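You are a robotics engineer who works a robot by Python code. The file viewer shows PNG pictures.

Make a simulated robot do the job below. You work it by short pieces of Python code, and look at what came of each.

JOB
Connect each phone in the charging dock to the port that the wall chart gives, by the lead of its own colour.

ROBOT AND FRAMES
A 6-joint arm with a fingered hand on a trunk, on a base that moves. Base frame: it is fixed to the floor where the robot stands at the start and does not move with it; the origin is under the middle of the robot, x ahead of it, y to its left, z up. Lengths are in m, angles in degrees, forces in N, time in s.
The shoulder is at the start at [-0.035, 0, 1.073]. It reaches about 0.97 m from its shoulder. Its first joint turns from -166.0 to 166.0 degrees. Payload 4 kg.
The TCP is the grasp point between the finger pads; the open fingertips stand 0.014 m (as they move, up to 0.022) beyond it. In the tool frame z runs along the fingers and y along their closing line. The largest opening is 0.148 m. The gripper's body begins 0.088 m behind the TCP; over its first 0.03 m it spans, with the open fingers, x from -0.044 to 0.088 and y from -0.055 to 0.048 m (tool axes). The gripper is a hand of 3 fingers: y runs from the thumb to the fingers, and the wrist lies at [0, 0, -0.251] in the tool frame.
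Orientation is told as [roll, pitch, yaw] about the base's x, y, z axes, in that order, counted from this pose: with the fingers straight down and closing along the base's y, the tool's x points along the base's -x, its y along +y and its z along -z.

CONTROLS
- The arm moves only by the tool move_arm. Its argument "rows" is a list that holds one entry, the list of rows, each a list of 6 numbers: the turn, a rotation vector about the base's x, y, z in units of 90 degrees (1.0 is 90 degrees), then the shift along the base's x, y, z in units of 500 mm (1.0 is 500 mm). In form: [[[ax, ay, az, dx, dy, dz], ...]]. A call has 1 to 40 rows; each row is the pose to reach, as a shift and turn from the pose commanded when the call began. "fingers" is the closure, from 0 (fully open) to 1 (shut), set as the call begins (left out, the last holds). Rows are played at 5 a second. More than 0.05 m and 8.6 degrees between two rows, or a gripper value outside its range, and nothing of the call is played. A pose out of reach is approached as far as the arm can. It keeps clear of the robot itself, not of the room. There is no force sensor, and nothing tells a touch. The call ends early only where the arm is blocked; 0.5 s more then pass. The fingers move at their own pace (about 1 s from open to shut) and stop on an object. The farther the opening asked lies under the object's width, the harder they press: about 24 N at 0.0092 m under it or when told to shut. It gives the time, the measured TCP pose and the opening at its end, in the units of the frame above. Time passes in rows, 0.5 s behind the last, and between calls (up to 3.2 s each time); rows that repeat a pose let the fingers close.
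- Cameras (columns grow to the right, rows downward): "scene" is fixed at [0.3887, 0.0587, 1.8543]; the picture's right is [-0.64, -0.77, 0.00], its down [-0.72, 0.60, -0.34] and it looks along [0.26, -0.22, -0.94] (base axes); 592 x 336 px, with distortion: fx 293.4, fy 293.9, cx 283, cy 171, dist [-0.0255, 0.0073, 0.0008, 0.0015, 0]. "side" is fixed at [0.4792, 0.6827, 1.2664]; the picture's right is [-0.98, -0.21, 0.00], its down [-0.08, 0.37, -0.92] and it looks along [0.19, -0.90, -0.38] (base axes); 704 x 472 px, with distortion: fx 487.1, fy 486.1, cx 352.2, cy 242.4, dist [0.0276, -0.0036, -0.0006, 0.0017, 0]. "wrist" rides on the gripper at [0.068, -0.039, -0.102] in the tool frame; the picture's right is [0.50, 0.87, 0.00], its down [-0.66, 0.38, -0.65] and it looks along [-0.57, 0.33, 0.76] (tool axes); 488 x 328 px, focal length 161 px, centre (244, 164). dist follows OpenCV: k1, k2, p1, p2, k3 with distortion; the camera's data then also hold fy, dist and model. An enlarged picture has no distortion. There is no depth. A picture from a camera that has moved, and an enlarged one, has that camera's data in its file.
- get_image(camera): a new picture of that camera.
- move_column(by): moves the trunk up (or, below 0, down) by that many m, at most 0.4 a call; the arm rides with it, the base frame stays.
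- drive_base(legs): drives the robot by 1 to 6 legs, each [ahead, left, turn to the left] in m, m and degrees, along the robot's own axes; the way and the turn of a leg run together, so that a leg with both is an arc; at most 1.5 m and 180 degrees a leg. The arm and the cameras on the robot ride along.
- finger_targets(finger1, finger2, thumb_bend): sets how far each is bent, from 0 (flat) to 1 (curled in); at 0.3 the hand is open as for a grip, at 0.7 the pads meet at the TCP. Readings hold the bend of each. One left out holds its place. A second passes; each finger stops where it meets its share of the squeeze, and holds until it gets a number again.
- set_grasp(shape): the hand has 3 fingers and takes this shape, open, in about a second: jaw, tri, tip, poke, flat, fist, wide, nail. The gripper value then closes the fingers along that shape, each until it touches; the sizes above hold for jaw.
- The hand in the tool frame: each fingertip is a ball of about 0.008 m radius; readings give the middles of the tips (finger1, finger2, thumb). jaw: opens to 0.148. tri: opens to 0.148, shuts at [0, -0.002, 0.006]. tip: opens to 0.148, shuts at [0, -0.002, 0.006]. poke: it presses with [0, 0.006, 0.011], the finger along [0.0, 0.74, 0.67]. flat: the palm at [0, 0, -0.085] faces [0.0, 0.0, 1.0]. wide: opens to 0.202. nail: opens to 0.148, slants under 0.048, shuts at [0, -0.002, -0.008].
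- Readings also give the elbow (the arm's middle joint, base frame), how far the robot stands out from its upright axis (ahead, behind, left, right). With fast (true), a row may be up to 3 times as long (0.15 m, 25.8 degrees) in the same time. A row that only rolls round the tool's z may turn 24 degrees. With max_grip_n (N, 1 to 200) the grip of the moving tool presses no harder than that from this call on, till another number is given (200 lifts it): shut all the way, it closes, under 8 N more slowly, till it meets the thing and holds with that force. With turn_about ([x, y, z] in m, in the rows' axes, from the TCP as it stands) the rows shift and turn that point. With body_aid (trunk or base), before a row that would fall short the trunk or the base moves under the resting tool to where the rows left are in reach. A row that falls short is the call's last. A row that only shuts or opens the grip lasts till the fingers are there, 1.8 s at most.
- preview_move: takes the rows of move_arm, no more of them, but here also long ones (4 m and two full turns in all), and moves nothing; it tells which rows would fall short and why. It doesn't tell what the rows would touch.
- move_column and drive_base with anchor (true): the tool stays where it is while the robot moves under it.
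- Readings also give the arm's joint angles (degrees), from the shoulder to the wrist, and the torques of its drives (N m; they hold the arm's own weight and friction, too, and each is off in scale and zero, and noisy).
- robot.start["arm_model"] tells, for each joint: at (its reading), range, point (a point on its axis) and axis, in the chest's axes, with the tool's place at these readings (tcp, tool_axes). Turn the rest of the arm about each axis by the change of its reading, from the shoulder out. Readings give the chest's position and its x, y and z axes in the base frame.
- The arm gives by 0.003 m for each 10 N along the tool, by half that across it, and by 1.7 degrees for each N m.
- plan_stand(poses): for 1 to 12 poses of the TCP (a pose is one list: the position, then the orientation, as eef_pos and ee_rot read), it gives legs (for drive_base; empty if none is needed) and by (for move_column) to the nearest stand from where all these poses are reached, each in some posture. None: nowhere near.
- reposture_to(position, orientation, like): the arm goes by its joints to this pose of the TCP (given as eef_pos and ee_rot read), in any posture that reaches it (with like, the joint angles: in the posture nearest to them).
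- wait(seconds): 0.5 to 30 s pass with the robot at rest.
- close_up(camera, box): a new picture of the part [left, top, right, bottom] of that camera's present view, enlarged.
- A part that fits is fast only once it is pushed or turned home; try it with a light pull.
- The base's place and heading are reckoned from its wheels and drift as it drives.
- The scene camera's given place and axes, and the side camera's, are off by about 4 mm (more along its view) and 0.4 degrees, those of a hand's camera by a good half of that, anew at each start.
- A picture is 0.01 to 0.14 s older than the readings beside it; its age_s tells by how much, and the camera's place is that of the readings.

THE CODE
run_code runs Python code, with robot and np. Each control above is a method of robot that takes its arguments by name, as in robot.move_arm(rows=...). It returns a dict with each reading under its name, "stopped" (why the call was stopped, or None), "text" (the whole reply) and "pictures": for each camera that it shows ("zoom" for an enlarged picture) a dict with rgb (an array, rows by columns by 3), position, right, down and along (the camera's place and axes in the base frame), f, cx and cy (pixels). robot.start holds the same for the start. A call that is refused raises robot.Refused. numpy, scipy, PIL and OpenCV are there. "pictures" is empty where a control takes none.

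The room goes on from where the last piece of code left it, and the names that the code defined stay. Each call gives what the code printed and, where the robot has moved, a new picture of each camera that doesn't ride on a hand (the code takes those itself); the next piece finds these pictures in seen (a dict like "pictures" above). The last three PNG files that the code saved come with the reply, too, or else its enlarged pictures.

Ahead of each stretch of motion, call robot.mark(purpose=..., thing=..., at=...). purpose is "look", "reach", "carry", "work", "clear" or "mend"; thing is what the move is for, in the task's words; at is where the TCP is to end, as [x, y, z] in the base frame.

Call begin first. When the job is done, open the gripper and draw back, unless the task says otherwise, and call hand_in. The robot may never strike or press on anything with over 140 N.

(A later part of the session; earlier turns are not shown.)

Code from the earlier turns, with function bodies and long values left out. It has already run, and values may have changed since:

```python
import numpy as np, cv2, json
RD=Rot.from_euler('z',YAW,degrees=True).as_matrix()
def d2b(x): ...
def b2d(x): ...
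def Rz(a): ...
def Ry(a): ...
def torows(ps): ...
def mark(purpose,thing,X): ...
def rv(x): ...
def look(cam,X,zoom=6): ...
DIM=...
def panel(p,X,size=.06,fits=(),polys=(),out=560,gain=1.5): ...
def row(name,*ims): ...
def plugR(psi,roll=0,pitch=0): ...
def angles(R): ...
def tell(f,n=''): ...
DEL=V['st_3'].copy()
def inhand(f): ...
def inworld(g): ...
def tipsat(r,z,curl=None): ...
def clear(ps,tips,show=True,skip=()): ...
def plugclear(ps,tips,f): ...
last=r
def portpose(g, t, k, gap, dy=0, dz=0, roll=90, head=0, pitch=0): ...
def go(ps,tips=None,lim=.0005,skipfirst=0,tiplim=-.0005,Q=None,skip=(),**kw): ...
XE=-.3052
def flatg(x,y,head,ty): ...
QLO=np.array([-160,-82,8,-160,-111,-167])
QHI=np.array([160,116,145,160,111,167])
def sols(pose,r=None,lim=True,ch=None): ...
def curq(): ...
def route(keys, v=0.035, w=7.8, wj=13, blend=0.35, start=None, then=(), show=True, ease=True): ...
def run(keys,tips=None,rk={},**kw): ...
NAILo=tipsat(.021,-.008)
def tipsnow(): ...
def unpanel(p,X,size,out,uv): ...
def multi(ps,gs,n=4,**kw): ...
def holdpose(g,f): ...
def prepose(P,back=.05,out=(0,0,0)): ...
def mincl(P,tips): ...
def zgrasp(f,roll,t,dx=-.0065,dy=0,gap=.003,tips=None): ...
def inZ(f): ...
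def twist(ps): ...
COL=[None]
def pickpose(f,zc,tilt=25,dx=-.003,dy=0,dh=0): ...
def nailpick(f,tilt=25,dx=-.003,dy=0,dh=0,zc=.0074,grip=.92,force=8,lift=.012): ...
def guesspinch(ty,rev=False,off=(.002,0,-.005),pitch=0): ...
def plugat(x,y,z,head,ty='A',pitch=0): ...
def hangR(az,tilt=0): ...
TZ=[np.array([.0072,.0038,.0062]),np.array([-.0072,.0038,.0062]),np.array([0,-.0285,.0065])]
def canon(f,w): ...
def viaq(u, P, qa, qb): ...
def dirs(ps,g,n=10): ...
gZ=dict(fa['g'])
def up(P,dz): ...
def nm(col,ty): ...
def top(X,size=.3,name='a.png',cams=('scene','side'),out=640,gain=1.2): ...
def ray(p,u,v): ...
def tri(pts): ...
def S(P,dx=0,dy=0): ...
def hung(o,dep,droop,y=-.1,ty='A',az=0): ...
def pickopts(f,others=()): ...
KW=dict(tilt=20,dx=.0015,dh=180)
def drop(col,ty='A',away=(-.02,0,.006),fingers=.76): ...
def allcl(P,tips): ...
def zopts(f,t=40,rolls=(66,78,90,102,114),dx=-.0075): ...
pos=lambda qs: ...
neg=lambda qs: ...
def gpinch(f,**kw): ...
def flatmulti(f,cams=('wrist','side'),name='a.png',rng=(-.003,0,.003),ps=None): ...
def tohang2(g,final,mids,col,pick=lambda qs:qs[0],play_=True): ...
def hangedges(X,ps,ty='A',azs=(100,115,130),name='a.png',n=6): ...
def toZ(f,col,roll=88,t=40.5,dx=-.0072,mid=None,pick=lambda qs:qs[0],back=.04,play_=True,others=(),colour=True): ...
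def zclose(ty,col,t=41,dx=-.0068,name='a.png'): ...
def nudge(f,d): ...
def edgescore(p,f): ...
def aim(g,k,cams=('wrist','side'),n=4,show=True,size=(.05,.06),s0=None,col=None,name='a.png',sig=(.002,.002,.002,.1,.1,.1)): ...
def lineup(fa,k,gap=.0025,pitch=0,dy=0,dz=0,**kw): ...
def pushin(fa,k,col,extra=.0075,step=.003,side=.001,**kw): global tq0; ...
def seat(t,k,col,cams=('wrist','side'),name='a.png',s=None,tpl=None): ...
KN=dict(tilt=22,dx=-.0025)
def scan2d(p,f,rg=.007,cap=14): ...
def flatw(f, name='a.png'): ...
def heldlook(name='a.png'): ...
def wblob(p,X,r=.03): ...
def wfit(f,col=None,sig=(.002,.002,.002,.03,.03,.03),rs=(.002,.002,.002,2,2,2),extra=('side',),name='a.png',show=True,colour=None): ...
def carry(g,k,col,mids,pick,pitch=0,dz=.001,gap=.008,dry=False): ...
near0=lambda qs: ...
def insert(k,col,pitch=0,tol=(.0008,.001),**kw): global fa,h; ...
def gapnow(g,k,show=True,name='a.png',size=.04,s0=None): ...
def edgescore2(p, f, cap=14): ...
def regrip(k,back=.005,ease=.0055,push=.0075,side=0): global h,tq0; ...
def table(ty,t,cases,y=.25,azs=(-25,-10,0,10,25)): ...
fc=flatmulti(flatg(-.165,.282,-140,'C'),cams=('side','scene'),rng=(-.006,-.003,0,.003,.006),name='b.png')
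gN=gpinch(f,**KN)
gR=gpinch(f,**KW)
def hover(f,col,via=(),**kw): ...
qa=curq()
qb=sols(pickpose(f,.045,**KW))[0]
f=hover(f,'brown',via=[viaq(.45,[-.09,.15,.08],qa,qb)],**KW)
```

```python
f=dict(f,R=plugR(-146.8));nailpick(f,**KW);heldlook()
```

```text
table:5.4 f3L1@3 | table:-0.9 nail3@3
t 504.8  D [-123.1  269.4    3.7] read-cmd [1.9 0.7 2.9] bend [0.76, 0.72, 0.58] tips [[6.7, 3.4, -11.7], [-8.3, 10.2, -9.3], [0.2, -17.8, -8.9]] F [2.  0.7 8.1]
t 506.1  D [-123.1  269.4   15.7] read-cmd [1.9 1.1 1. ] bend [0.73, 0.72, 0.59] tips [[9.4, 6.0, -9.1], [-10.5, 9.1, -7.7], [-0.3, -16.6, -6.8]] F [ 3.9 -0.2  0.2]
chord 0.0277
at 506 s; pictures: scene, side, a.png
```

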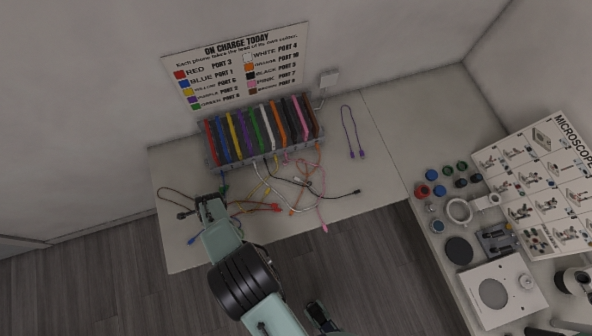

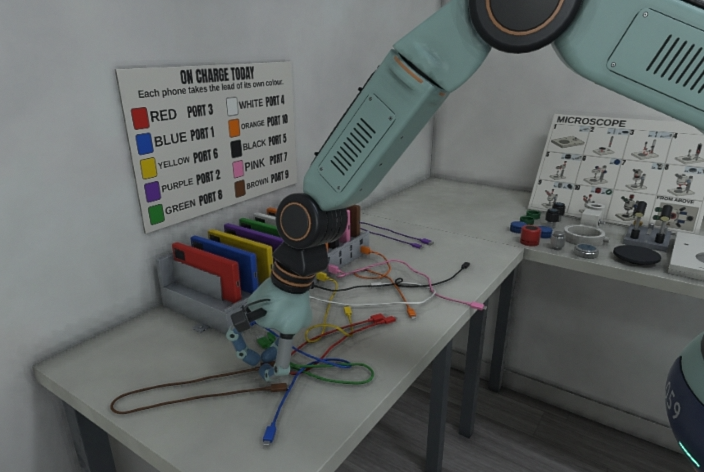

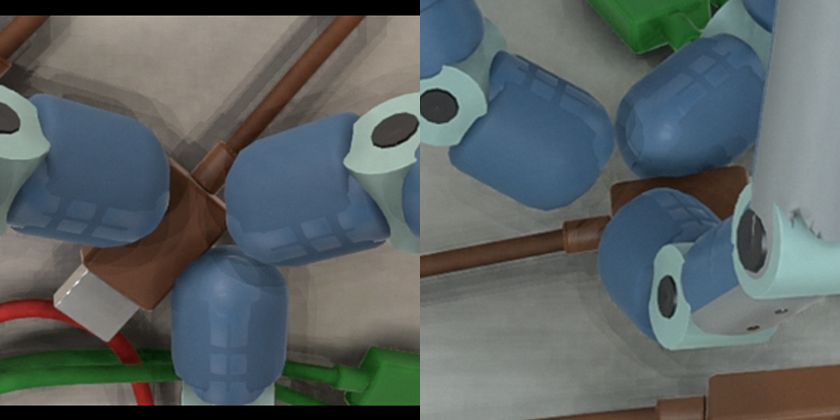

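```python
def preview(ps):
    q=[(X-DEL[:3],rv(DEL[3:]).T@R) for X,R in ps][:40];r=robot.preview_move(rows=torows(q));print(r['text'][:400]);return r
def tohang3(g,keys,col,dry=False):
    ks=[holdpose(g,k_) for k_ in keys];ps,Q=route(ks,v=.028,blend=.3);print(twist(ps),Q.min(0).round(),Q.max(0).round(),'wrist',b2d(ks[-1][0]-ks[-1][1][:,2]*.251).round(3))
    if dry: clear(ps,tipsnow());return preview(ps)
    mark('carry',nm(col,g['ty']),ks[-1][0]);go(ps,Q=Q,tiplim=-.003,skipfirst=1)
g=inhand(guesspinch('A',True,(0,0,-.007)));print(angles(inworld(g)['R']))
keys=[plugat(-.175,.27,.04,205),plugat(-.29,.25,.03,207),plugat(XE-.055,.222,-.012,210,'A',-20),plugat(XE-.052,.218,-.07,212,'A',-38)]
r=tohang3(g,keys,'brown',dry=True)
```

```text
[-139.5783   -0.        4.6016]
rows 15 keys [[19, 17, 28], [16, 12, 48], [-33, -5, 98], [-9, -57, 67], [-15, -90, 60]] later []
(39, 61) [ -2.  39.  87. -29. -90.  31.] [  6.  74. 140.  19.  16.  92.] wrist [-0.528  0.1    0.071]
table:13.9 f2L1@8 | table:11.3 nail3@0
would fall short: row 7, 8, 9, 10, 11, 12, 13, 14, 15 (row 7: the arm can't take that pose from this posture; short by 0.025 m and 2.0 degrees; another posture of the arm reaches the last pose; with body_aid the robot looks for a place from which the rows are in reach)
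fingertips at the last pose, as now bent (base frame): [[0.51, 0.147, 0.752], [0.503, 0.135, 0.736], [0.498, 0.163, 0.736]]
at 506 s; pictures: scene, side
```

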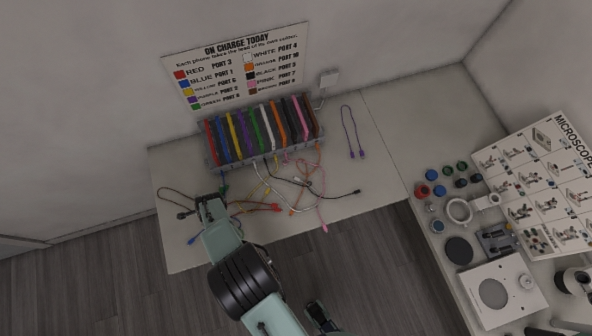

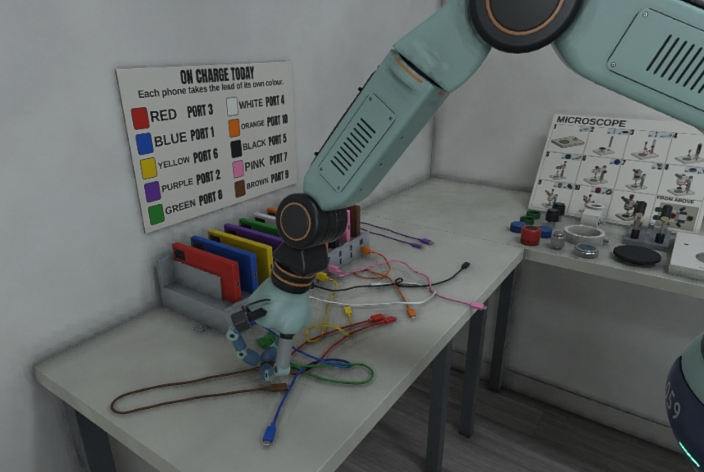

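```python
def tohang2(g,final,mids,col,pick=lambda qs:qs[0],dry=False):
    Pf=holdpose(g,final);qa=curq();qb=pick(sols(Pf));ks=[viaq(u,P,qa,qb) for u,P in mids]+[Pf]
    ps,Q=route(ks,v=.028,blend=.35);print(twist(ps),Q.min(0).round(),Q.max(0).round(),'wrist',b2d(Pf[0]-Pf[1][:,2]*.251).round(3))
    r=preview(ps)
    if dry or 'fall short:' in r['text']: clear(ps,tipsnow());dirs(ps,g,6);return False
    mark('carry',nm(col,g['ty']),Pf[0]);go(ps,Q=Q,tiplim=-.003,skipfirst=1);return True
fin=plugat(XE-.052,.218,-.07,212,'A',-38);mids=[(.05,[-.165,.275,.048]),(.35,[-.285,.255,.04]),(.72,[-.355,.228,-.005])]
if tohang2(g,fin,mids,'brown'): top(d2b([-.17,.3,0]),.45)
```

```text
rows 15 keys [[19, 17, 28], [17, 11, 30], [7, -21, 40], [-6, -60, 51], [-15, -90, 60]] later []
(39, 49) [ -4.  38.  88. -15. -90.  28.] [  6.  74. 141.  19.  16.  60.] wrist [-0.528  0.1    0.071]
every row is in reach
fingertips at the last pose, as now bent (base frame): [[0.51, 0.147, 0.752], [0.503, 0.135, 0.736], [0.498, 0.163, 0.736]]
table:21.3 f2L1@7 | table:18.1 nail2@7
t 509.9  D [-352.1  219.7  -62.9] read-cmd [1.2 1.  0.7] bend [0.72, 0.72, 0.59] tips [[11.2, 6.6, -8.2], [-11.0, 8.6, -7.7], [-0.2, -17.0, -6.6]] F [ 19.6  13.2 -13. ]
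at 510 s; pictures: scene, side, a.png
```

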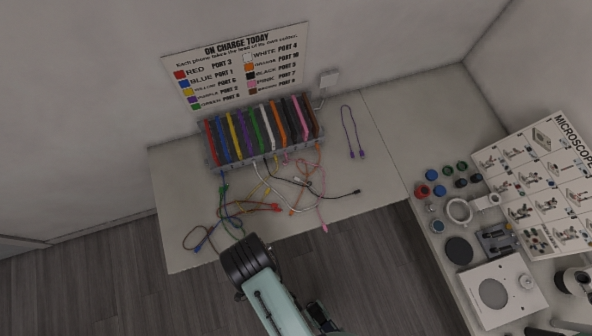

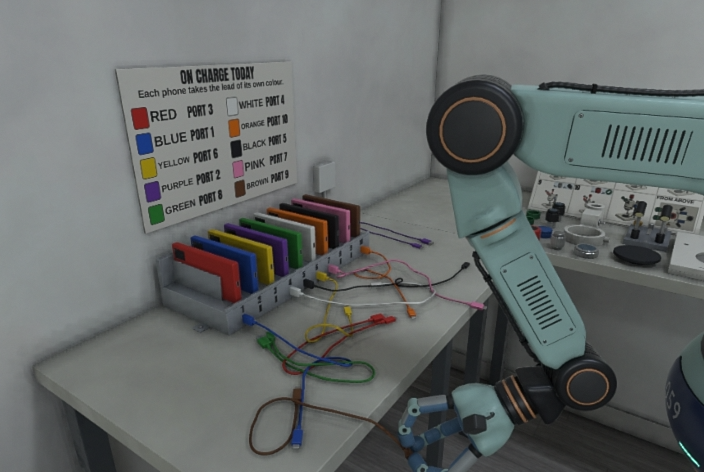

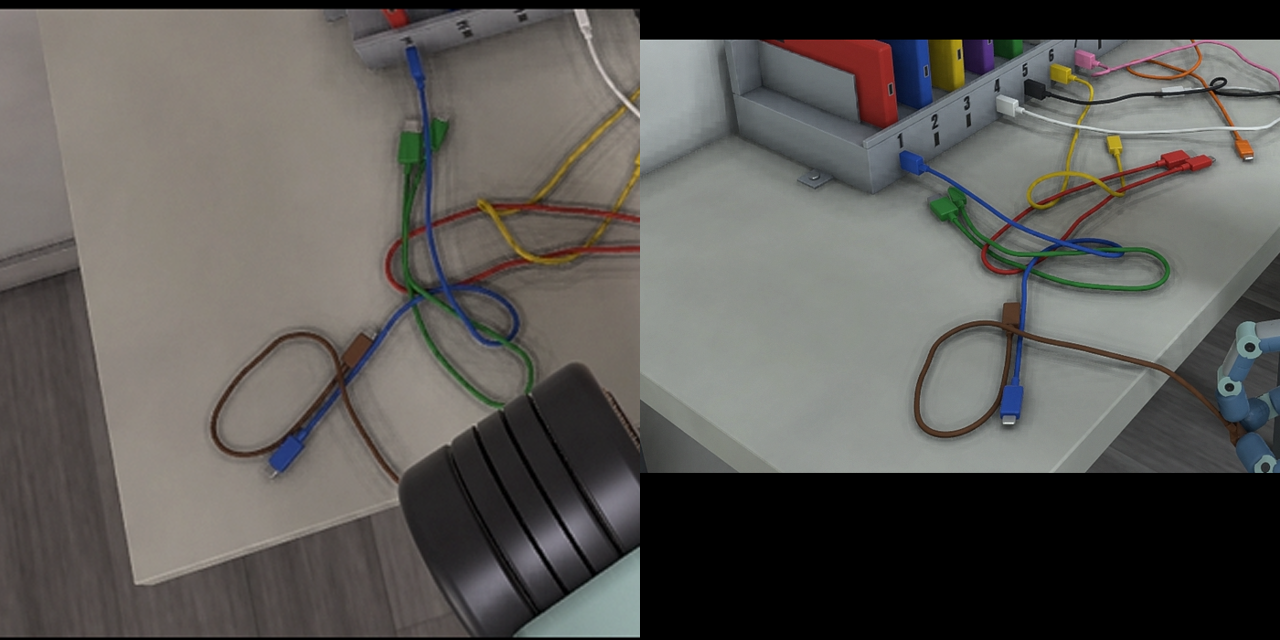

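```python
drop('brown',away=(-.016,-.008,.006))
X=d2b([-.34,.245,-.085]);row('a.png',*[panel(look(c,X,2.2 if c=='wrist' else 4),X,.14,out=500,gain=2) for c in ('side','wrist')]);top(d2b([-.22,.3,0]),.35,name='b.png',out=500)
```

```text
at 512 s; pictures: scene, side, a.png, b.png
```

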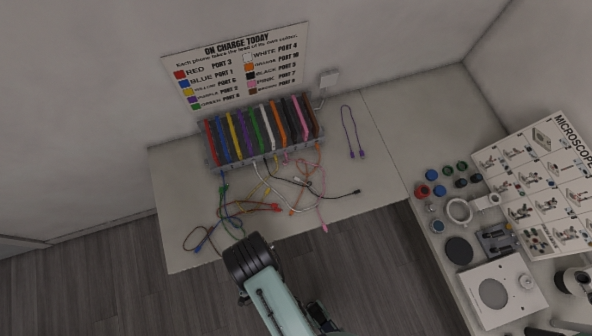

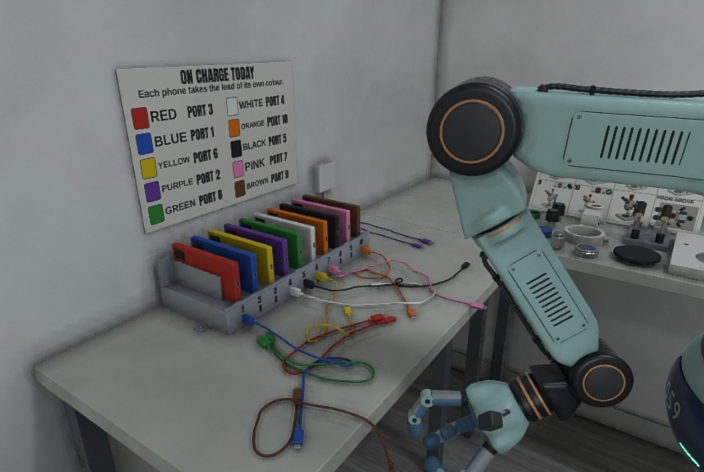

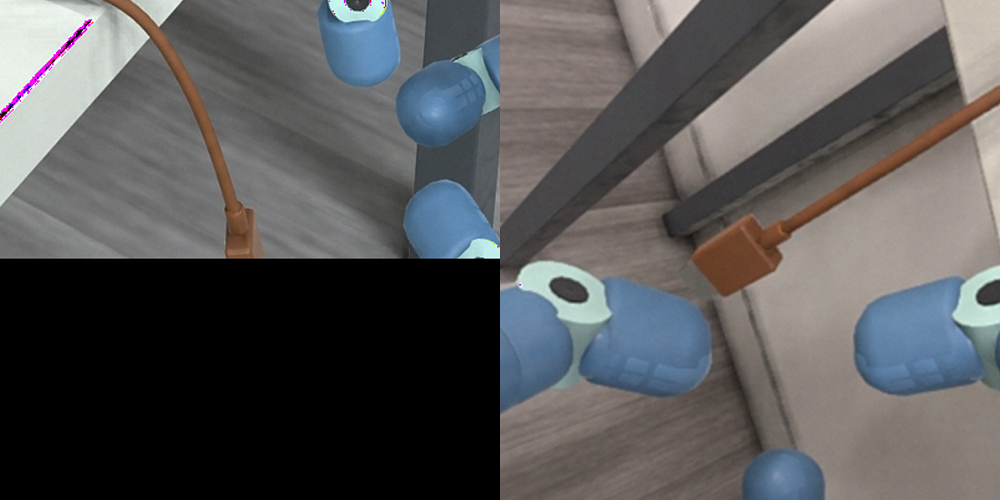

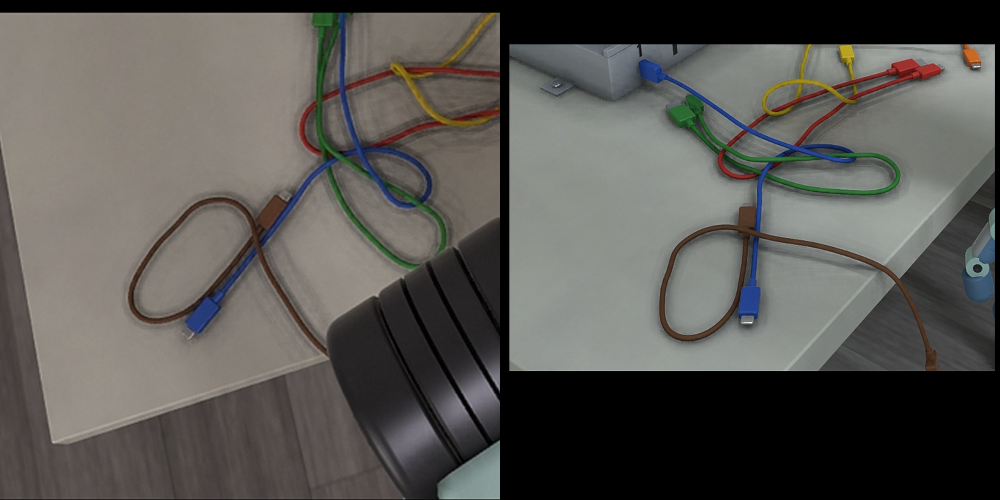

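```python
pS,pW=look('side',X,4),look('wrist',X,2.2);A1=tri([(pS,unpanel(pS,X,.14,500,(234,208))),(pW,unpanel(pW,X,.14,500,(286,228)))]);print(b2d(A1))
COL[0]=None;Xh=A1+RD@np.array([-.004,-.002,-.0195]);pS,pW=look('side',Xh,6),look('wrist',Xh,4.5)
gs=[]
for az in (100,115,130):
    R_=RD@Rz(az-90)@Ry(12)@Rz(90-az)@RD.T@hangR(az);gs.append(scan2d(pW,dict(X=A1+R_[:,0]*.0197,R=R_,ty='A',d=DIM['A']),.004)[0])
f=multi([pW,pS],gs,n=5,spread=(.0008,6),off=.002);tell(f);print((f['O'][1:]@RD*1e3).round(1).tolist(),(RD.T@f['R']).T[:2].round(2).tolist());row('a.png',*[panel(p,f['X'],.06,[dict(f,X=f['X']+o)],out=450,gain=1.7) for p,o in zip((pW,pS),f['O'])]);zopts(f,rolls=(90,98,106,112));print(curq().round())
```

```text
[-0.3357  0.2465 -0.072 ]
 pos mm [-339.3  244.7  -92.8] head,pitch,roll [-147.8  -78.6 -175.9] sd [0.39 0.14 0.5  1.03 0.62 0.25] inl 0.50/197
[[1.0, -0.9, 1.3]] [[-0.17, -0.11, -0.98], [-0.47, 0.88, -0.01]]
0 90 (0.1, 'f2L0', 'table') [[-26, 74, 80, -51, 66, 57], [-26, 74, 80, 129, -66, -123]] wrist [-0.39  0.44  0.07]
0 98 (4.8, 'f2L0', 'table') [[-27, 72, 87, -58, 60, 59], [-27, 72, 87, 122, -60, -121]] wrist [-0.41  0.43  0.08]
0 106 (9.8, 'f2L0', 'table') [[-28, 69, 93, -66, 55, 62], [-28, 69, 93, 114, -55, -118]] wrist [-0.44  0.42  0.08]
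0 112 (12.8, 'f2L0', 'table') [[-28, 68, 98, -73, 52, 65], [-28, 68, 98, 107, -52, -115]] wrist [-0.45  0.4   0.09]
[  6.  74. 137. -16. -93.  59.]
at 512 s; pictures: a.png
```

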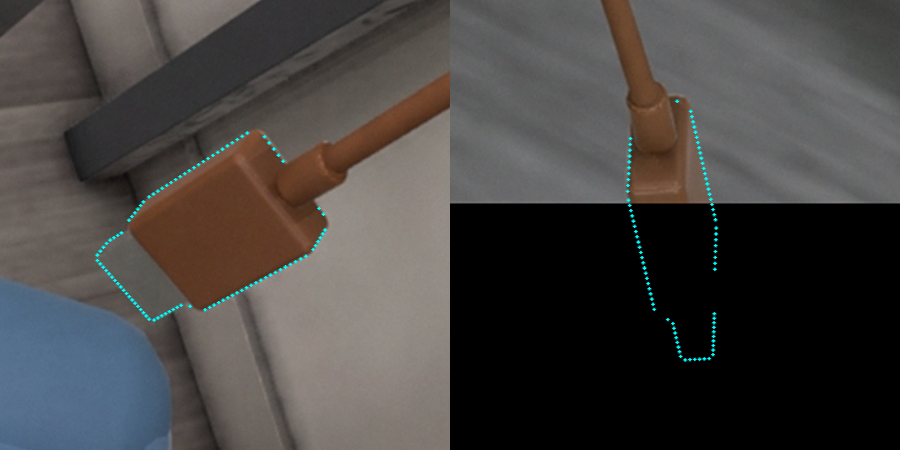

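```python
mid=[(.3,[-.385,.225,-.06]),(.75,[-.385,.265,-.055])]
toZ(f,'brown',roll=102,pick=pos,mid=mid,play_=False)
f=toZ(f,'brown',roll=102,pick=pos,mid=mid,colour=False)
```

```text
rows 27 keys [[-16, -93, 59], [26, -83, 5], [88, -68, -77], [122, -60, -122]] later []
[ -40.   67.   91.  -15.  -93. -122.] [  6.  74. 139. 122. -60.  58.] plug (np.float64(0.0159), 'nail2', 24) (np.float64(0.0357), 'nail1', 1) []
table:14.1 f2L1@26 | table:15.3 f2L2@26
rows 27 keys [[-16, -93, 59], [26, -83, 5], [88, -68, -77], [122, -60, -122]] later []
[ -40.   67.   91.  -15.  -93. -122.] [  6.  74. 139. 122. -60.  58.] plug (np.float64(0.0159), 'nail2', 24) (np.float64(0.0357), 'nail1', 1) []
table:14.1 f2L1@26 | table:15.3 f2L2@26
t 519.6  D [-345.4  284.1  -58. ] read-cmd [ 0.6  2.3 -1. ] bend [0.7, 0.7, 0.59] tips [[6.5, 4.5, 5.8], [-5.8, 3.8, 5.6], [0.0, -27.9, 5.8]] F [-2.1  4.4  7.2]
 pos mm [-338.8  242.   -89.3] head,pitch,roll [-147.   -78.5 -175.4] sd [0.42 1.18 0.43 0.57 0.4  1.07] inl 0.76/100
  moved [-3.2 -2.6 -1.5]
balls f1,f2,th in plug [[-25.5, 40.4, 12.0], [-35.0, 32.6, 12.9], [-30.5, 29.9, -18.9]] wrist dir [-0.65  0.74 -0.15]
at 520 s; pictures: scene, side, a.png
```

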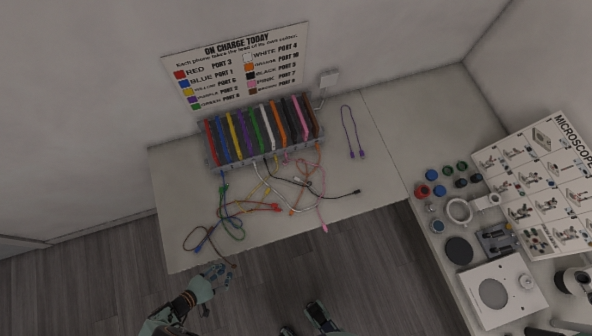

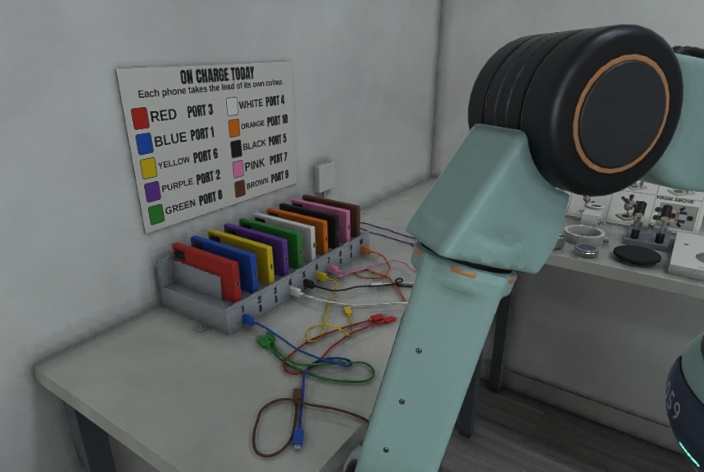

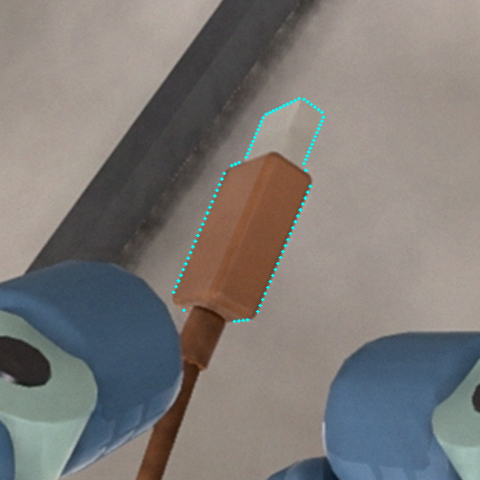

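```python
def slide(f,roll=89,t=40,dx=-.0060,dy=.001,gap=.004,extra=('side',)):
    G=zgrasp(f,roll,t,dx=dx,dy=dy,gap=gap,tips=TZ);ps,Q=route([prepose(G,.02),G],v=.012,blend=.2,show=False);c_=plugclear(ps,tipsnow(),f);print(c_);assert c_[0]>.001
    go(ps,Q=Q,quiet=True);return wfit(f,extra=extra)
f=slide(f,roll=101,extra=('scene',))
```

```text
(np.float64(0.0035), 'f1L2', 4)
table:7.8 f2L0@5 | table:16.3 f2L2@0
 pos mm [-337.8  243.   -89.5] head,pitch,roll [-147.8  -78.4 -176.5] sd [0.14 0.62 0.26 0.5  0.35 0.75] inl 0.75/105
  moved [-0.2  0.4  1.3]
balls f1,f2,th in plug [[1.0, 8.3, 14.0], [-10.1, 1.1, 14.5], [-6.3, -1.7, -16.9]] wrist dir [-0.64  0.76 -0.13]
at 521 s; pictures: scene, side, a.png
```

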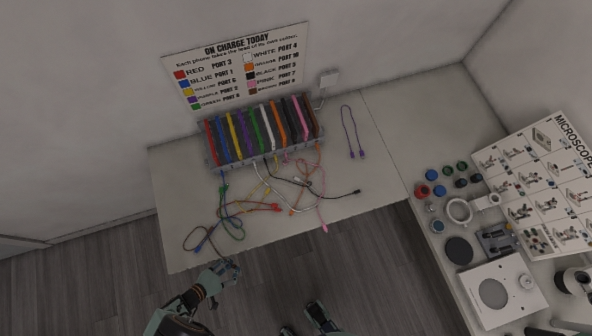

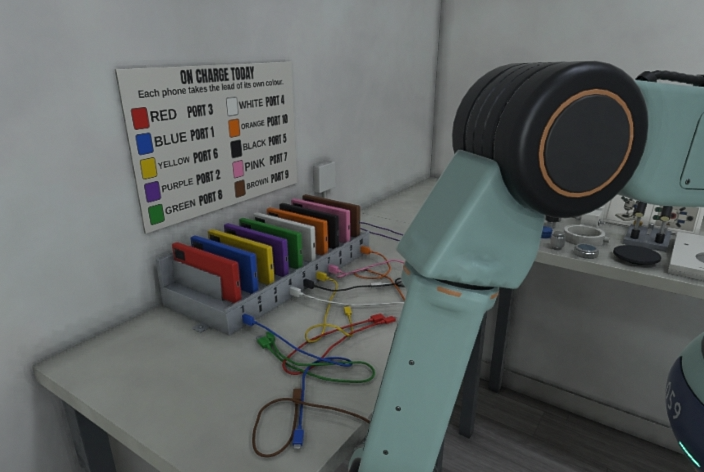

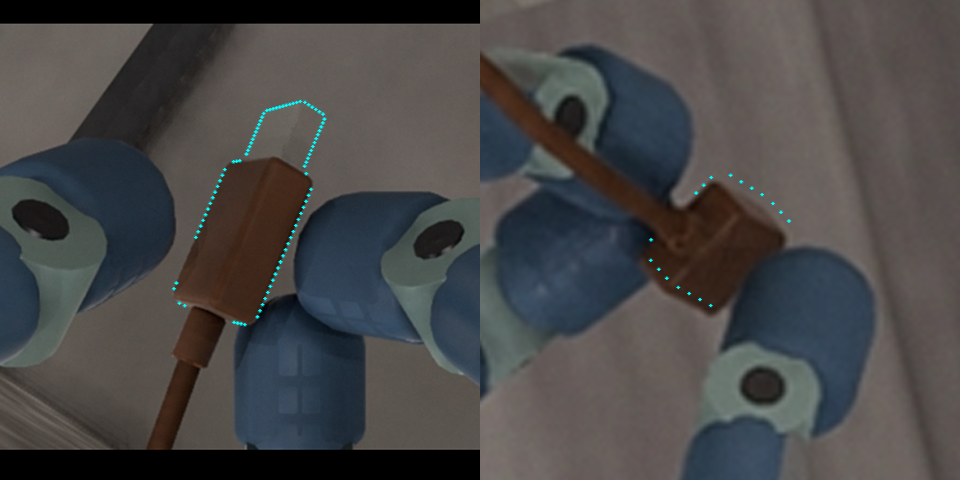

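```python
nudge(f,[-.0015,0,0]);h=zclose('A','brown')
```

```text
t 523.3  D [-331.1  255.4  -80.4] read-cmd [-1.3 -0.6 -0.3] bend [0.68, 0.67, 0.7] tips [[6.5, 9.2, 7.2], [-7.7, 7.9, 8.0], [-0.4, -9.4, 6.4]] F [-8.1  3.4  3.2]
inl 0.59/70
balls f1,f2,th in plug [[-1.1, 5.5, 8.8], [-11.4, -4.4, 8.4], [-7.0, 0.0, -9.4]] wrist dir [-0.65  0.76 -0.06]
at 523 s; pictures: scene, side, a.png
```

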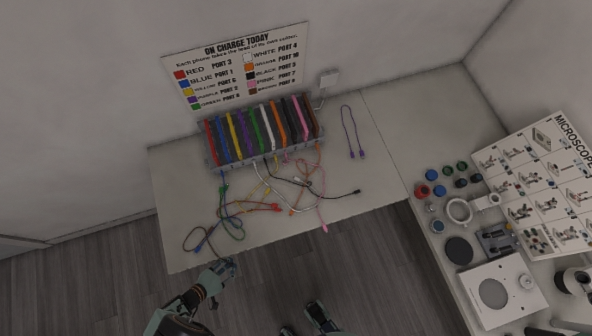

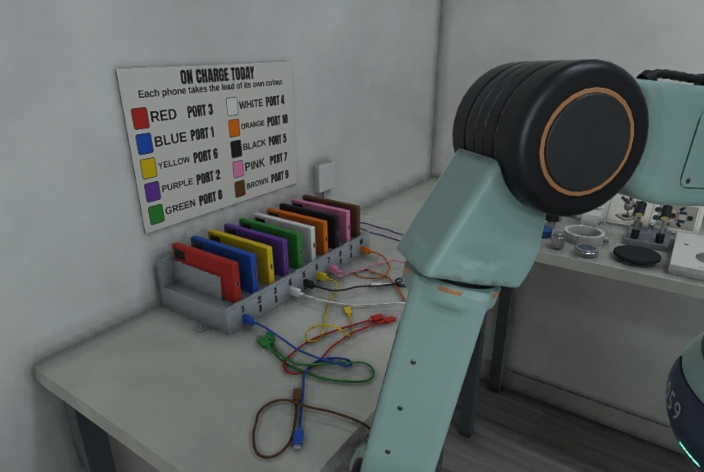

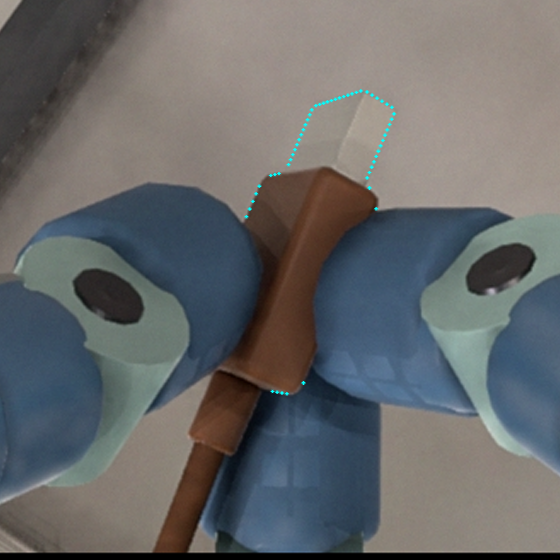

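```python
g=inhand(h);k=9;Pin=portpose(g,'A',k,.008,dz=.001);Rin=Pin[1];qa=curq()
k3=(d2b([-.27,.25,.24]),Rin);print(S(k3));qb=min(sols(k3),key=lambda q:np.abs(q-qa)[3:].max())
ks=[viaq(.12,[-.365,.255,-.03],qa,qb),viaq(.55,[-.335,.255,.08],qa,qb),k3,(d2b([-.29,.10,.38]),Rin),(d2b([-.31,-.12,.36]),Rin),(d2b([-.31,-.16,.22]),Rin)]
ps,Q=route(ks,v=.04,blend=.6,then=[Pin]);print(twist(ps),Q.min(0).round(),Q.max(0).round());dirs(ps,g,8);clear(ps,tipsnow());r=preview(ps)
```

```text
[[-15, 12, 128, -87, 27, -157], [-15, 12, 128, 93, -27, 23]]
rows 40 keys [[119, -58, -120], [115, -54, -103], [104, -41, -42], [93, -27, 23], [147, -22, -51], [56, 26, 11], [113, 26, -54]] later [[130, 14, -55]]
(149, 176) [ -30.  -18.   93.   69.  -58. -117.] [ 59.  68. 142. 134.  26.  13.]
[[[-1, -1, -10], [-6, 8, 0]], [[2, 3, -9], [-3, 9, 2]], [[6, 4, -6], [0, 8, 5]], [[9, 3, -3], [1, 5, 9]], [[10, 0, 0], [0, 1, 10]], [[10, 0, 0], [0, 0, 10]], [[10, 0, 2], [-2, 1, 10]], [[10, 0, 0], [0, 0, 10]]]
table:8.8 f2L1@0 | table:16.5 f2L2@1
would fall short: row 31, 32, 33, 34, 35, 36, 37, 38, 39, 40 (row 31: the arm can't take that pose from this posture; short by 0.028 m and 1.0 degrees; another posture of the arm reaches the last pose; with body_aid the robot looks for a place from which the rows are in reach)
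fingertips at the last pose, as now bent (base frame): [[0.41, -0.23, 1.021], [0.4, -0.225, 1.01], [0.412, -0.211, 1.015]]
at 523 s; pictures: scene, side
```

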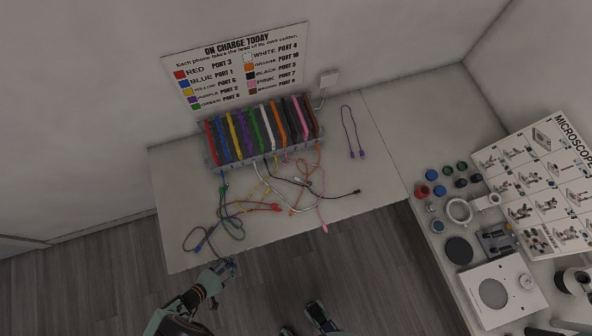

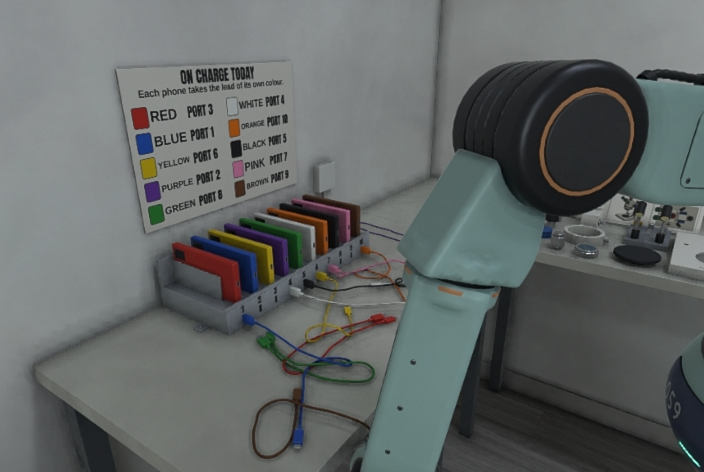

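```python
qb=pos(sols(Pin));mids=[(.1,[-.365,.255,-.03]),(.45,[-.335,.255,.08]),(.85,[-.27,.24,.24]),(1.05,[-.27,.09,.38]),(1.1,[-.30,-.12,.36]),(1.05,[-.305,-.16,.22])]
ks=[viaq(u,P,qa,qb) for u,P in mids]
ps,Q=route(ks,v=.04,blend=.6,then=[Pin]);print(twist(ps),Q.min(0).round(),Q.max(0).round());dirs(ps,g,8);r=preview(ps)
if 'every row' in r['text']:
    mark('carry',nm('brown','A'),Pin[0]);go(ps,Q=Q)
```

```text
rows 32 keys [[119, -58, -120], [120, -51, -114], [124, -26, -91], [128, 3, -64], [130, 18, -51], [131, 21, -48], [130, 18, -51]] later [[130, 14, -55]]
(162, 191) [ -28.  -15.   93.  119.  -57. -119.] [ 53.  68. 145. 131.  20. -49.]
[[[-2, -1, -10], [-6, 8, 0]], [[-1, 3, -10], [-4, 9, 3]], [[2, 6, -8], [-1, 8, 6]], [[5, 7, -4], [0, 5, 9]], [[8, 6, -1], [0, 2, 10]], [[9, 3, 2], [-2, -1, 10]], [[10, 0, 3], [-3, 0, 10]], [[10, -2, 1], [-2, 0, 10]]]
would fall short: row 17, 24, 25, 26, 27, 28, 29, 30, 31, 32 (row 17: joint 4 at its end (1 is at the shoulder); short by 0.028 m and 7.0 degrees; another posture of the arm reaches the last pose; with body_aid the robot looks for a place from which the rows are in reach)
fingertips at the last pose, as now bent (base frame): [[0.411, -0.233, 1.02], [0.403, -0.225, 1.009], [0.418, -0.215, 1.015]]
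at 523 s; pictures: scene, side
```

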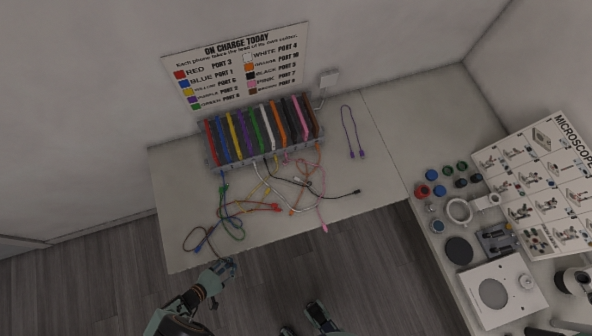

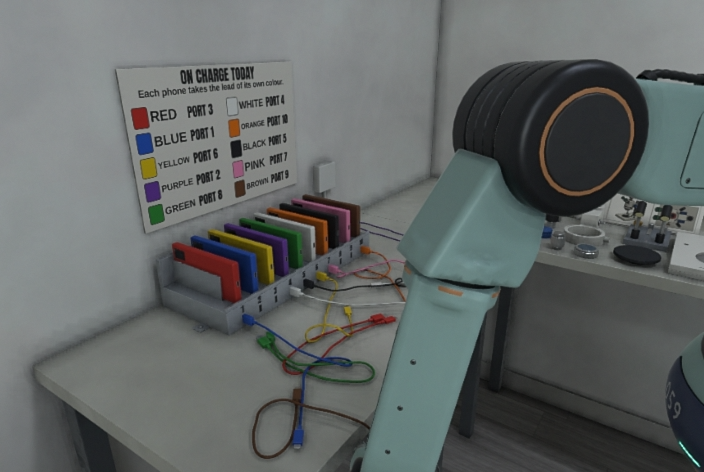

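```python
mids=[(.1,[-.365,.255,-.03]),(.45,[-.33,.26,.08]),(.85,[-.22,.25,.24]),(1.,[-.20,.09,.39]),(1.,[-.255,-.13,.37]),(1.,[-.285,-.175,.22])]
ks=[viaq(u,P,qa,qb) for u,P in mids]
ps,Q=route(ks,v=.04,blend=.6,then=[Pin]);print(twist(ps),Q.min(0).round(),Q.max(0).round());dirs(ps,g,8);r=preview(ps)
if 'every row' in r['text']:
    mark('carry',nm('brown','A'),Pin[0]);go(ps,Q=Q)
```

```text
rows 33 keys [[119, -58, -120], [120, -51, -114], [124, -26, -91], [128, 3, -64], [130, 14, -55], [130, 14, -55], [130, 14, -55]] later [[130, 14, -55]]
(157, 186) [ -28.   -7.   93.  119.  -57. -119.] [ 52.  68. 136. 130.  14. -55.]
[[[-2, -1, -10], [-6, 8, 0]], [[-1, 3, -10], [-4, 9, 3]], [[2, 6, -7], [-1, 8, 6]], [[5, 7, -4], [0, 5, 9]], [[8, 6, -1], [-1, 2, 10]], [[9, 4, 2], [-2, 0, 10]], [[10, 1, 3], [-3, 0, 10]], [[10, -1, 2], [-2, 1, 10]], [[10, -2, 0], [0, 0, 10]]]
would fall short: row 17 (row 17: joint 4 at its end (1 is at the shoulder); short by 0.025 m and 5.0 degrees; another posture of the arm reaches the last pose; with body_aid the robot looks for a place from which the rows are in reach)
fingertips at the last pose, as now bent (base frame): [[0.425, -0.254, 1.02], [0.415, -0.248, 1.01], [0.43, -0.236, 1.014]]
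at 523 s; pictures: scene, side
```

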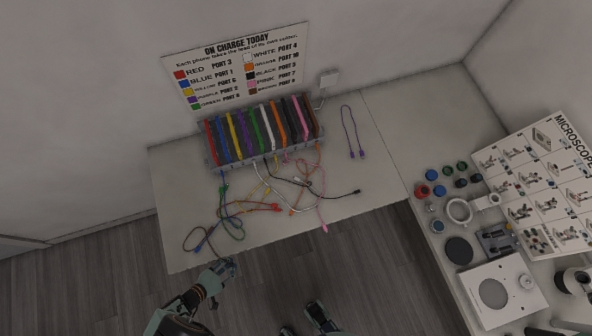

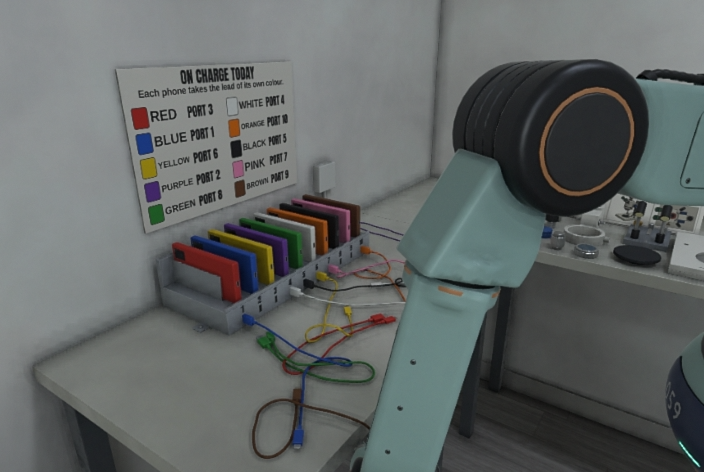

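```python
qb=neg(sols(Pin));mids=[(.07,[-.365,.255,-.03]),(.35,[-.33,.26,.08]),(.65,[-.22,.25,.24]),(.85,[-.20,.09,.39]),(.95,[-.255,-.13,.37]),(1.,[-.285,-.175,.22])]
ks=[viaq(u,P,qa,qb) for u,P in mids]
ps,Q=route(ks,v=.04,blend=.6,then=[Pin]);print(twist(ps),Q.min(0).round(),Q.max(0).round());dirs(ps,g,8);r=preview(ps)
if 'every row' in r['text']:
    mark('carry',nm('brown','A'),Pin[0]);go(ps,Q=Q)
```

```text
rows 35 keys [[119, -58, -120], [107, -55, -103], [60, -43, -34], [9, -29, 39], [-25, -21, 88], [-42, -16, 113], [-50, -14, 125]] later [[-50, -14, 125]]
(157, 196) [ -32.   -7.   93.  -50.  -58. -117.] [ 52.  68. 137. 117. -14. 125.]
[[[-1, -1, -10], [-6, 8, 0]], [[1, 2, -10], [-7, 8, 1]], [[3, 6, -8], [-6, 7, 3]], [[5, 8, -4], [-5, 6, 6]], [[6, 8, -1], [-4, 4, 8]], [[7, 7, 2], [-4, 2, 9]], [[9, 4, 3], [-4, 1, 9]], [[10, 0, 3], [-3, 2, 10]], [[10, -2, 0], [0, 0, 10]]]
every row is in reach
fingertips at the last pose, as now bent (base frame): [[0.425, -0.254, 1.02], [0.415, -0.248, 1.01], [0.43, -0.236, 1.014]]
table:9.3 f2L1@0 | table:16.4 f2L2@1
t 530.8  D [-285. -175.  220.] read-cmd [ 1.3  1.4 -0.1] bend [0.66, 0.68, 0.7] tips [[12.2, 4.1, 9.5], [-8.0, 6.6, 7.0], [0.2, -11.3, 6.3]] F [-17.    9.1  28.4]
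at 531 s; pictures: scene, side
```

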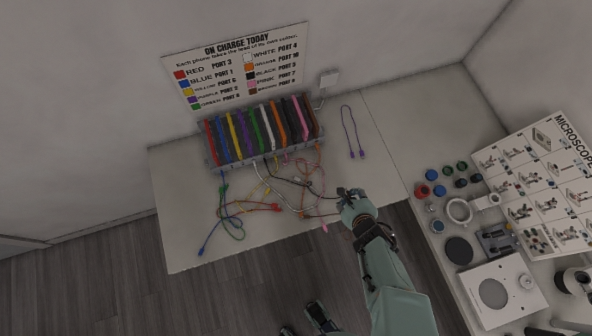

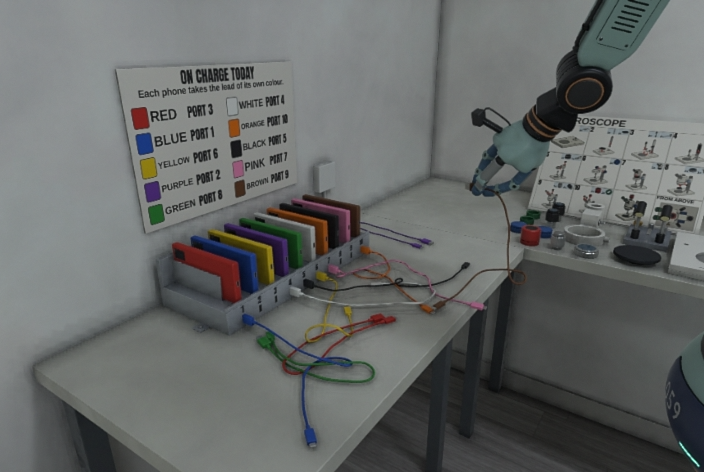

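```python
fw=inworld(g);p=look('wrist',fw['X'],4);row('a.png',panel(p,fw['X'],.07,[fw],out=560,gain=1.8),panel(look('side',fw['X'],6),fw['X'],.1,[fw],out=560,gain=1.6));top(d2b([-.25,-.08,.03]),.3,name='b.png')
```

```text
at 531 s; pictures: a.png, b.png
```

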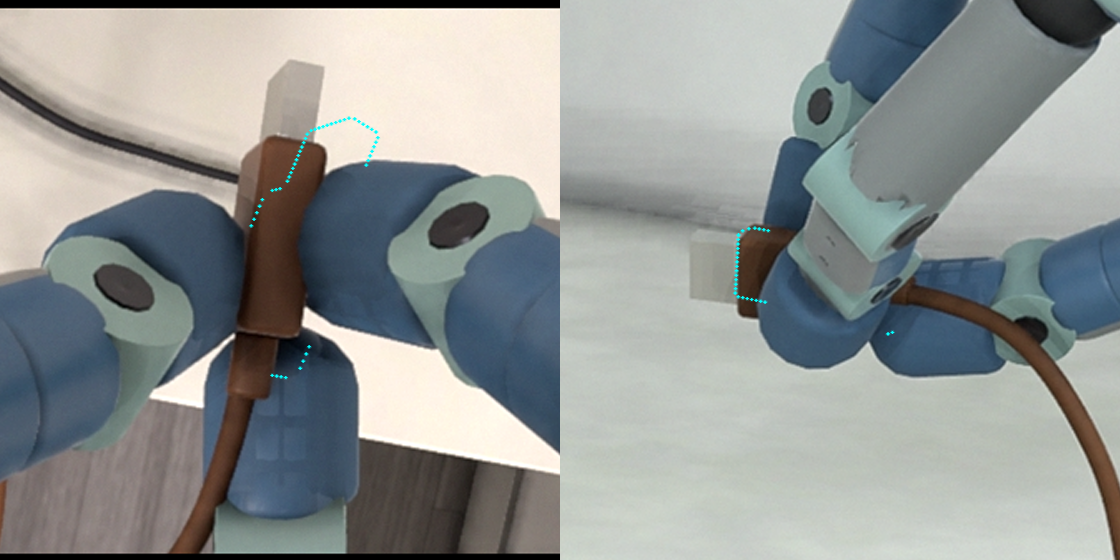

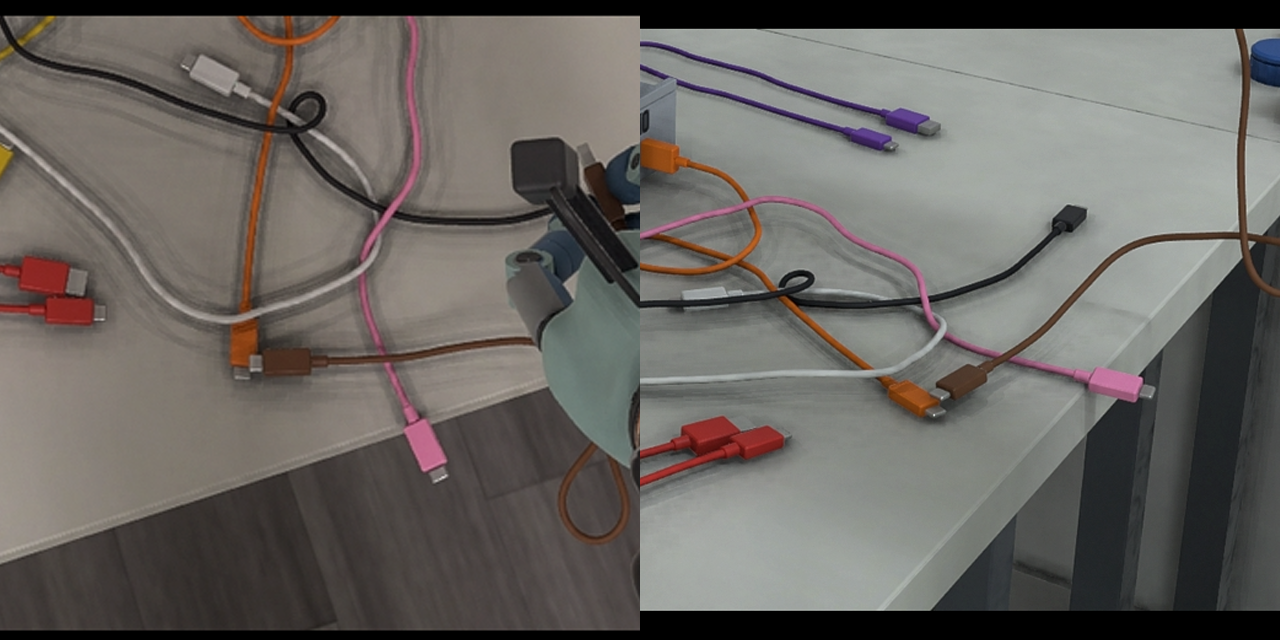

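```python
COL[0]=None;pS=look('side',fw['X'],6)
gs=[scan2d(p,dict(fw,X=fw['X']+fw['R'][:,0]*.005,R=Rz(a)@fw['R']),.005)[0] for a in (10,15,20)]
h=multi([p,pS],gs,n=5,spread=(.0008,4),off=.002);tell(h);inZ(h);print((h['O'][1:]@RD*1e3).round(1));row('a.png',panel(p,h['X'],.06,[h],out=560,gain=1.8),panel(pS,h['X'],.07,[dict(h,X=h['X']+h['O'][1])],out=560,gain=1.6))
g2=inhand(h);print(S(portpose(g2,'A',9,.008)));b=clear([portpose(g2,'A',9,-.009)],tipsnow());print(last['bend'],tipsnow())
```

```text
pos mm [-270.4 -175.3  213.9] head,pitch,roll [ 3.4 -0.8 78.8] sd [0.14 0.59 0.13 0.43 0.19 0.55] inl 0.78/114
balls f1,f2,th in plug [[-0.8, 5.2, 8.0], [-18.4, -4.9, 4.7], [-7.8, 2.3, -10.3]] wrist dir [-0.59  0.8  -0.08]
[[1.2 0.5 0.1]]
[[39, 57, 85, 110, 9, -15], [39, 57, 85, -70, -9, 165]]
table:3.8 f2L1@0 | table:4.3 f2L2@0 | dock:3.1 f1L1@0 | dock:2.9 nail1@0 | ph9:14.5 f1L1@0 | ph9:14.7 f1L2@0 | plA10:12.8 f1L1@0 | plA10:13.3 f1L2@0 | coA10:18.6 f1L1@0 | coA10:19.1 f1L2@0
[0.66, 0.68, 0.7] [array([0.0122, 0.0041, 0.0095]), array([-0.008 ,  0.0066,  0.007 ]), array([ 0.0002, -0.0113,  0.0063])]
at 531 s; pictures: a.png
```

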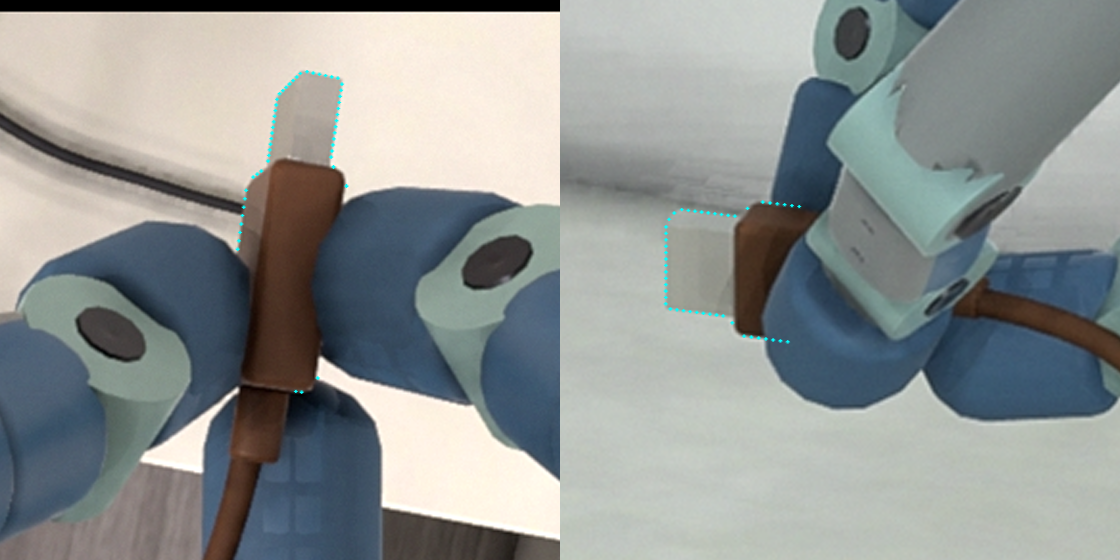

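```python
g=g2;Pin=portpose(g,'A',k,.008,dz=.001);qa=curq();qb=pos(sols(Pin));COL[0]='brown'
ks=[viaq(0,[-.30,-.27,.385],qa,qa),viaq(.15,[-.30,-.23,.25],qa,qb),viaq(.5,[-.285,-.185,.13],qa,qb)]
ps,Q=route(ks,v=.03,blend=.5,then=[Pin]);print(twist(ps),Q.min(0).round(),Q.max(0).round());r=preview(ps)
if 'every row' in r['text']: go(ps,Q=Q)
h=wfit(inworld(g),'brown')
```

```text
rows 18 keys [[-50, -14, 125], [-50, -14, 125], [-26, -11, 104], [30, -3, 55]] later [[110, 9, -15]]
(16, 47) [ 46.  -1. 126. -50. -14.  55.] [ 62.  26. 134.  30.  -3. 125.]
every row is in reach
fingertips at the last pose, as now bent (base frame): [[0.425, -0.264, 0.928], [0.409, -0.253, 0.922], [0.427, -0.245, 0.923]]

t 535.0  D [-285. -185.  130.] read-cmd [ 3.6  1.4 -1. ] bend [0.66, 0.68, 0.7] tips [[12.2, 4.1, 9.5], [-8.0, 6.6, 7.0], [-0.5, -9.9, 7.3]] F [-2.5  4.4 18.3]
 pos mm [-272.1 -187.6  121.1] head,pitch,roll [ -5.8 -14.   78.6] sd [0.39 1.44 0.29 0.53 0.23 1.01] inl 0.84/63
  moved [0.2 0.4 0.2]
balls f1,f2,th in plug [[-1.1, 4.6, 7.9], [-18.5, -5.5, 4.3], [-8.2, 0.7, -9.3]] wrist dir [-0.59  0.8  -0.07]
at 537 s; pictures: scene, side, a.png
```

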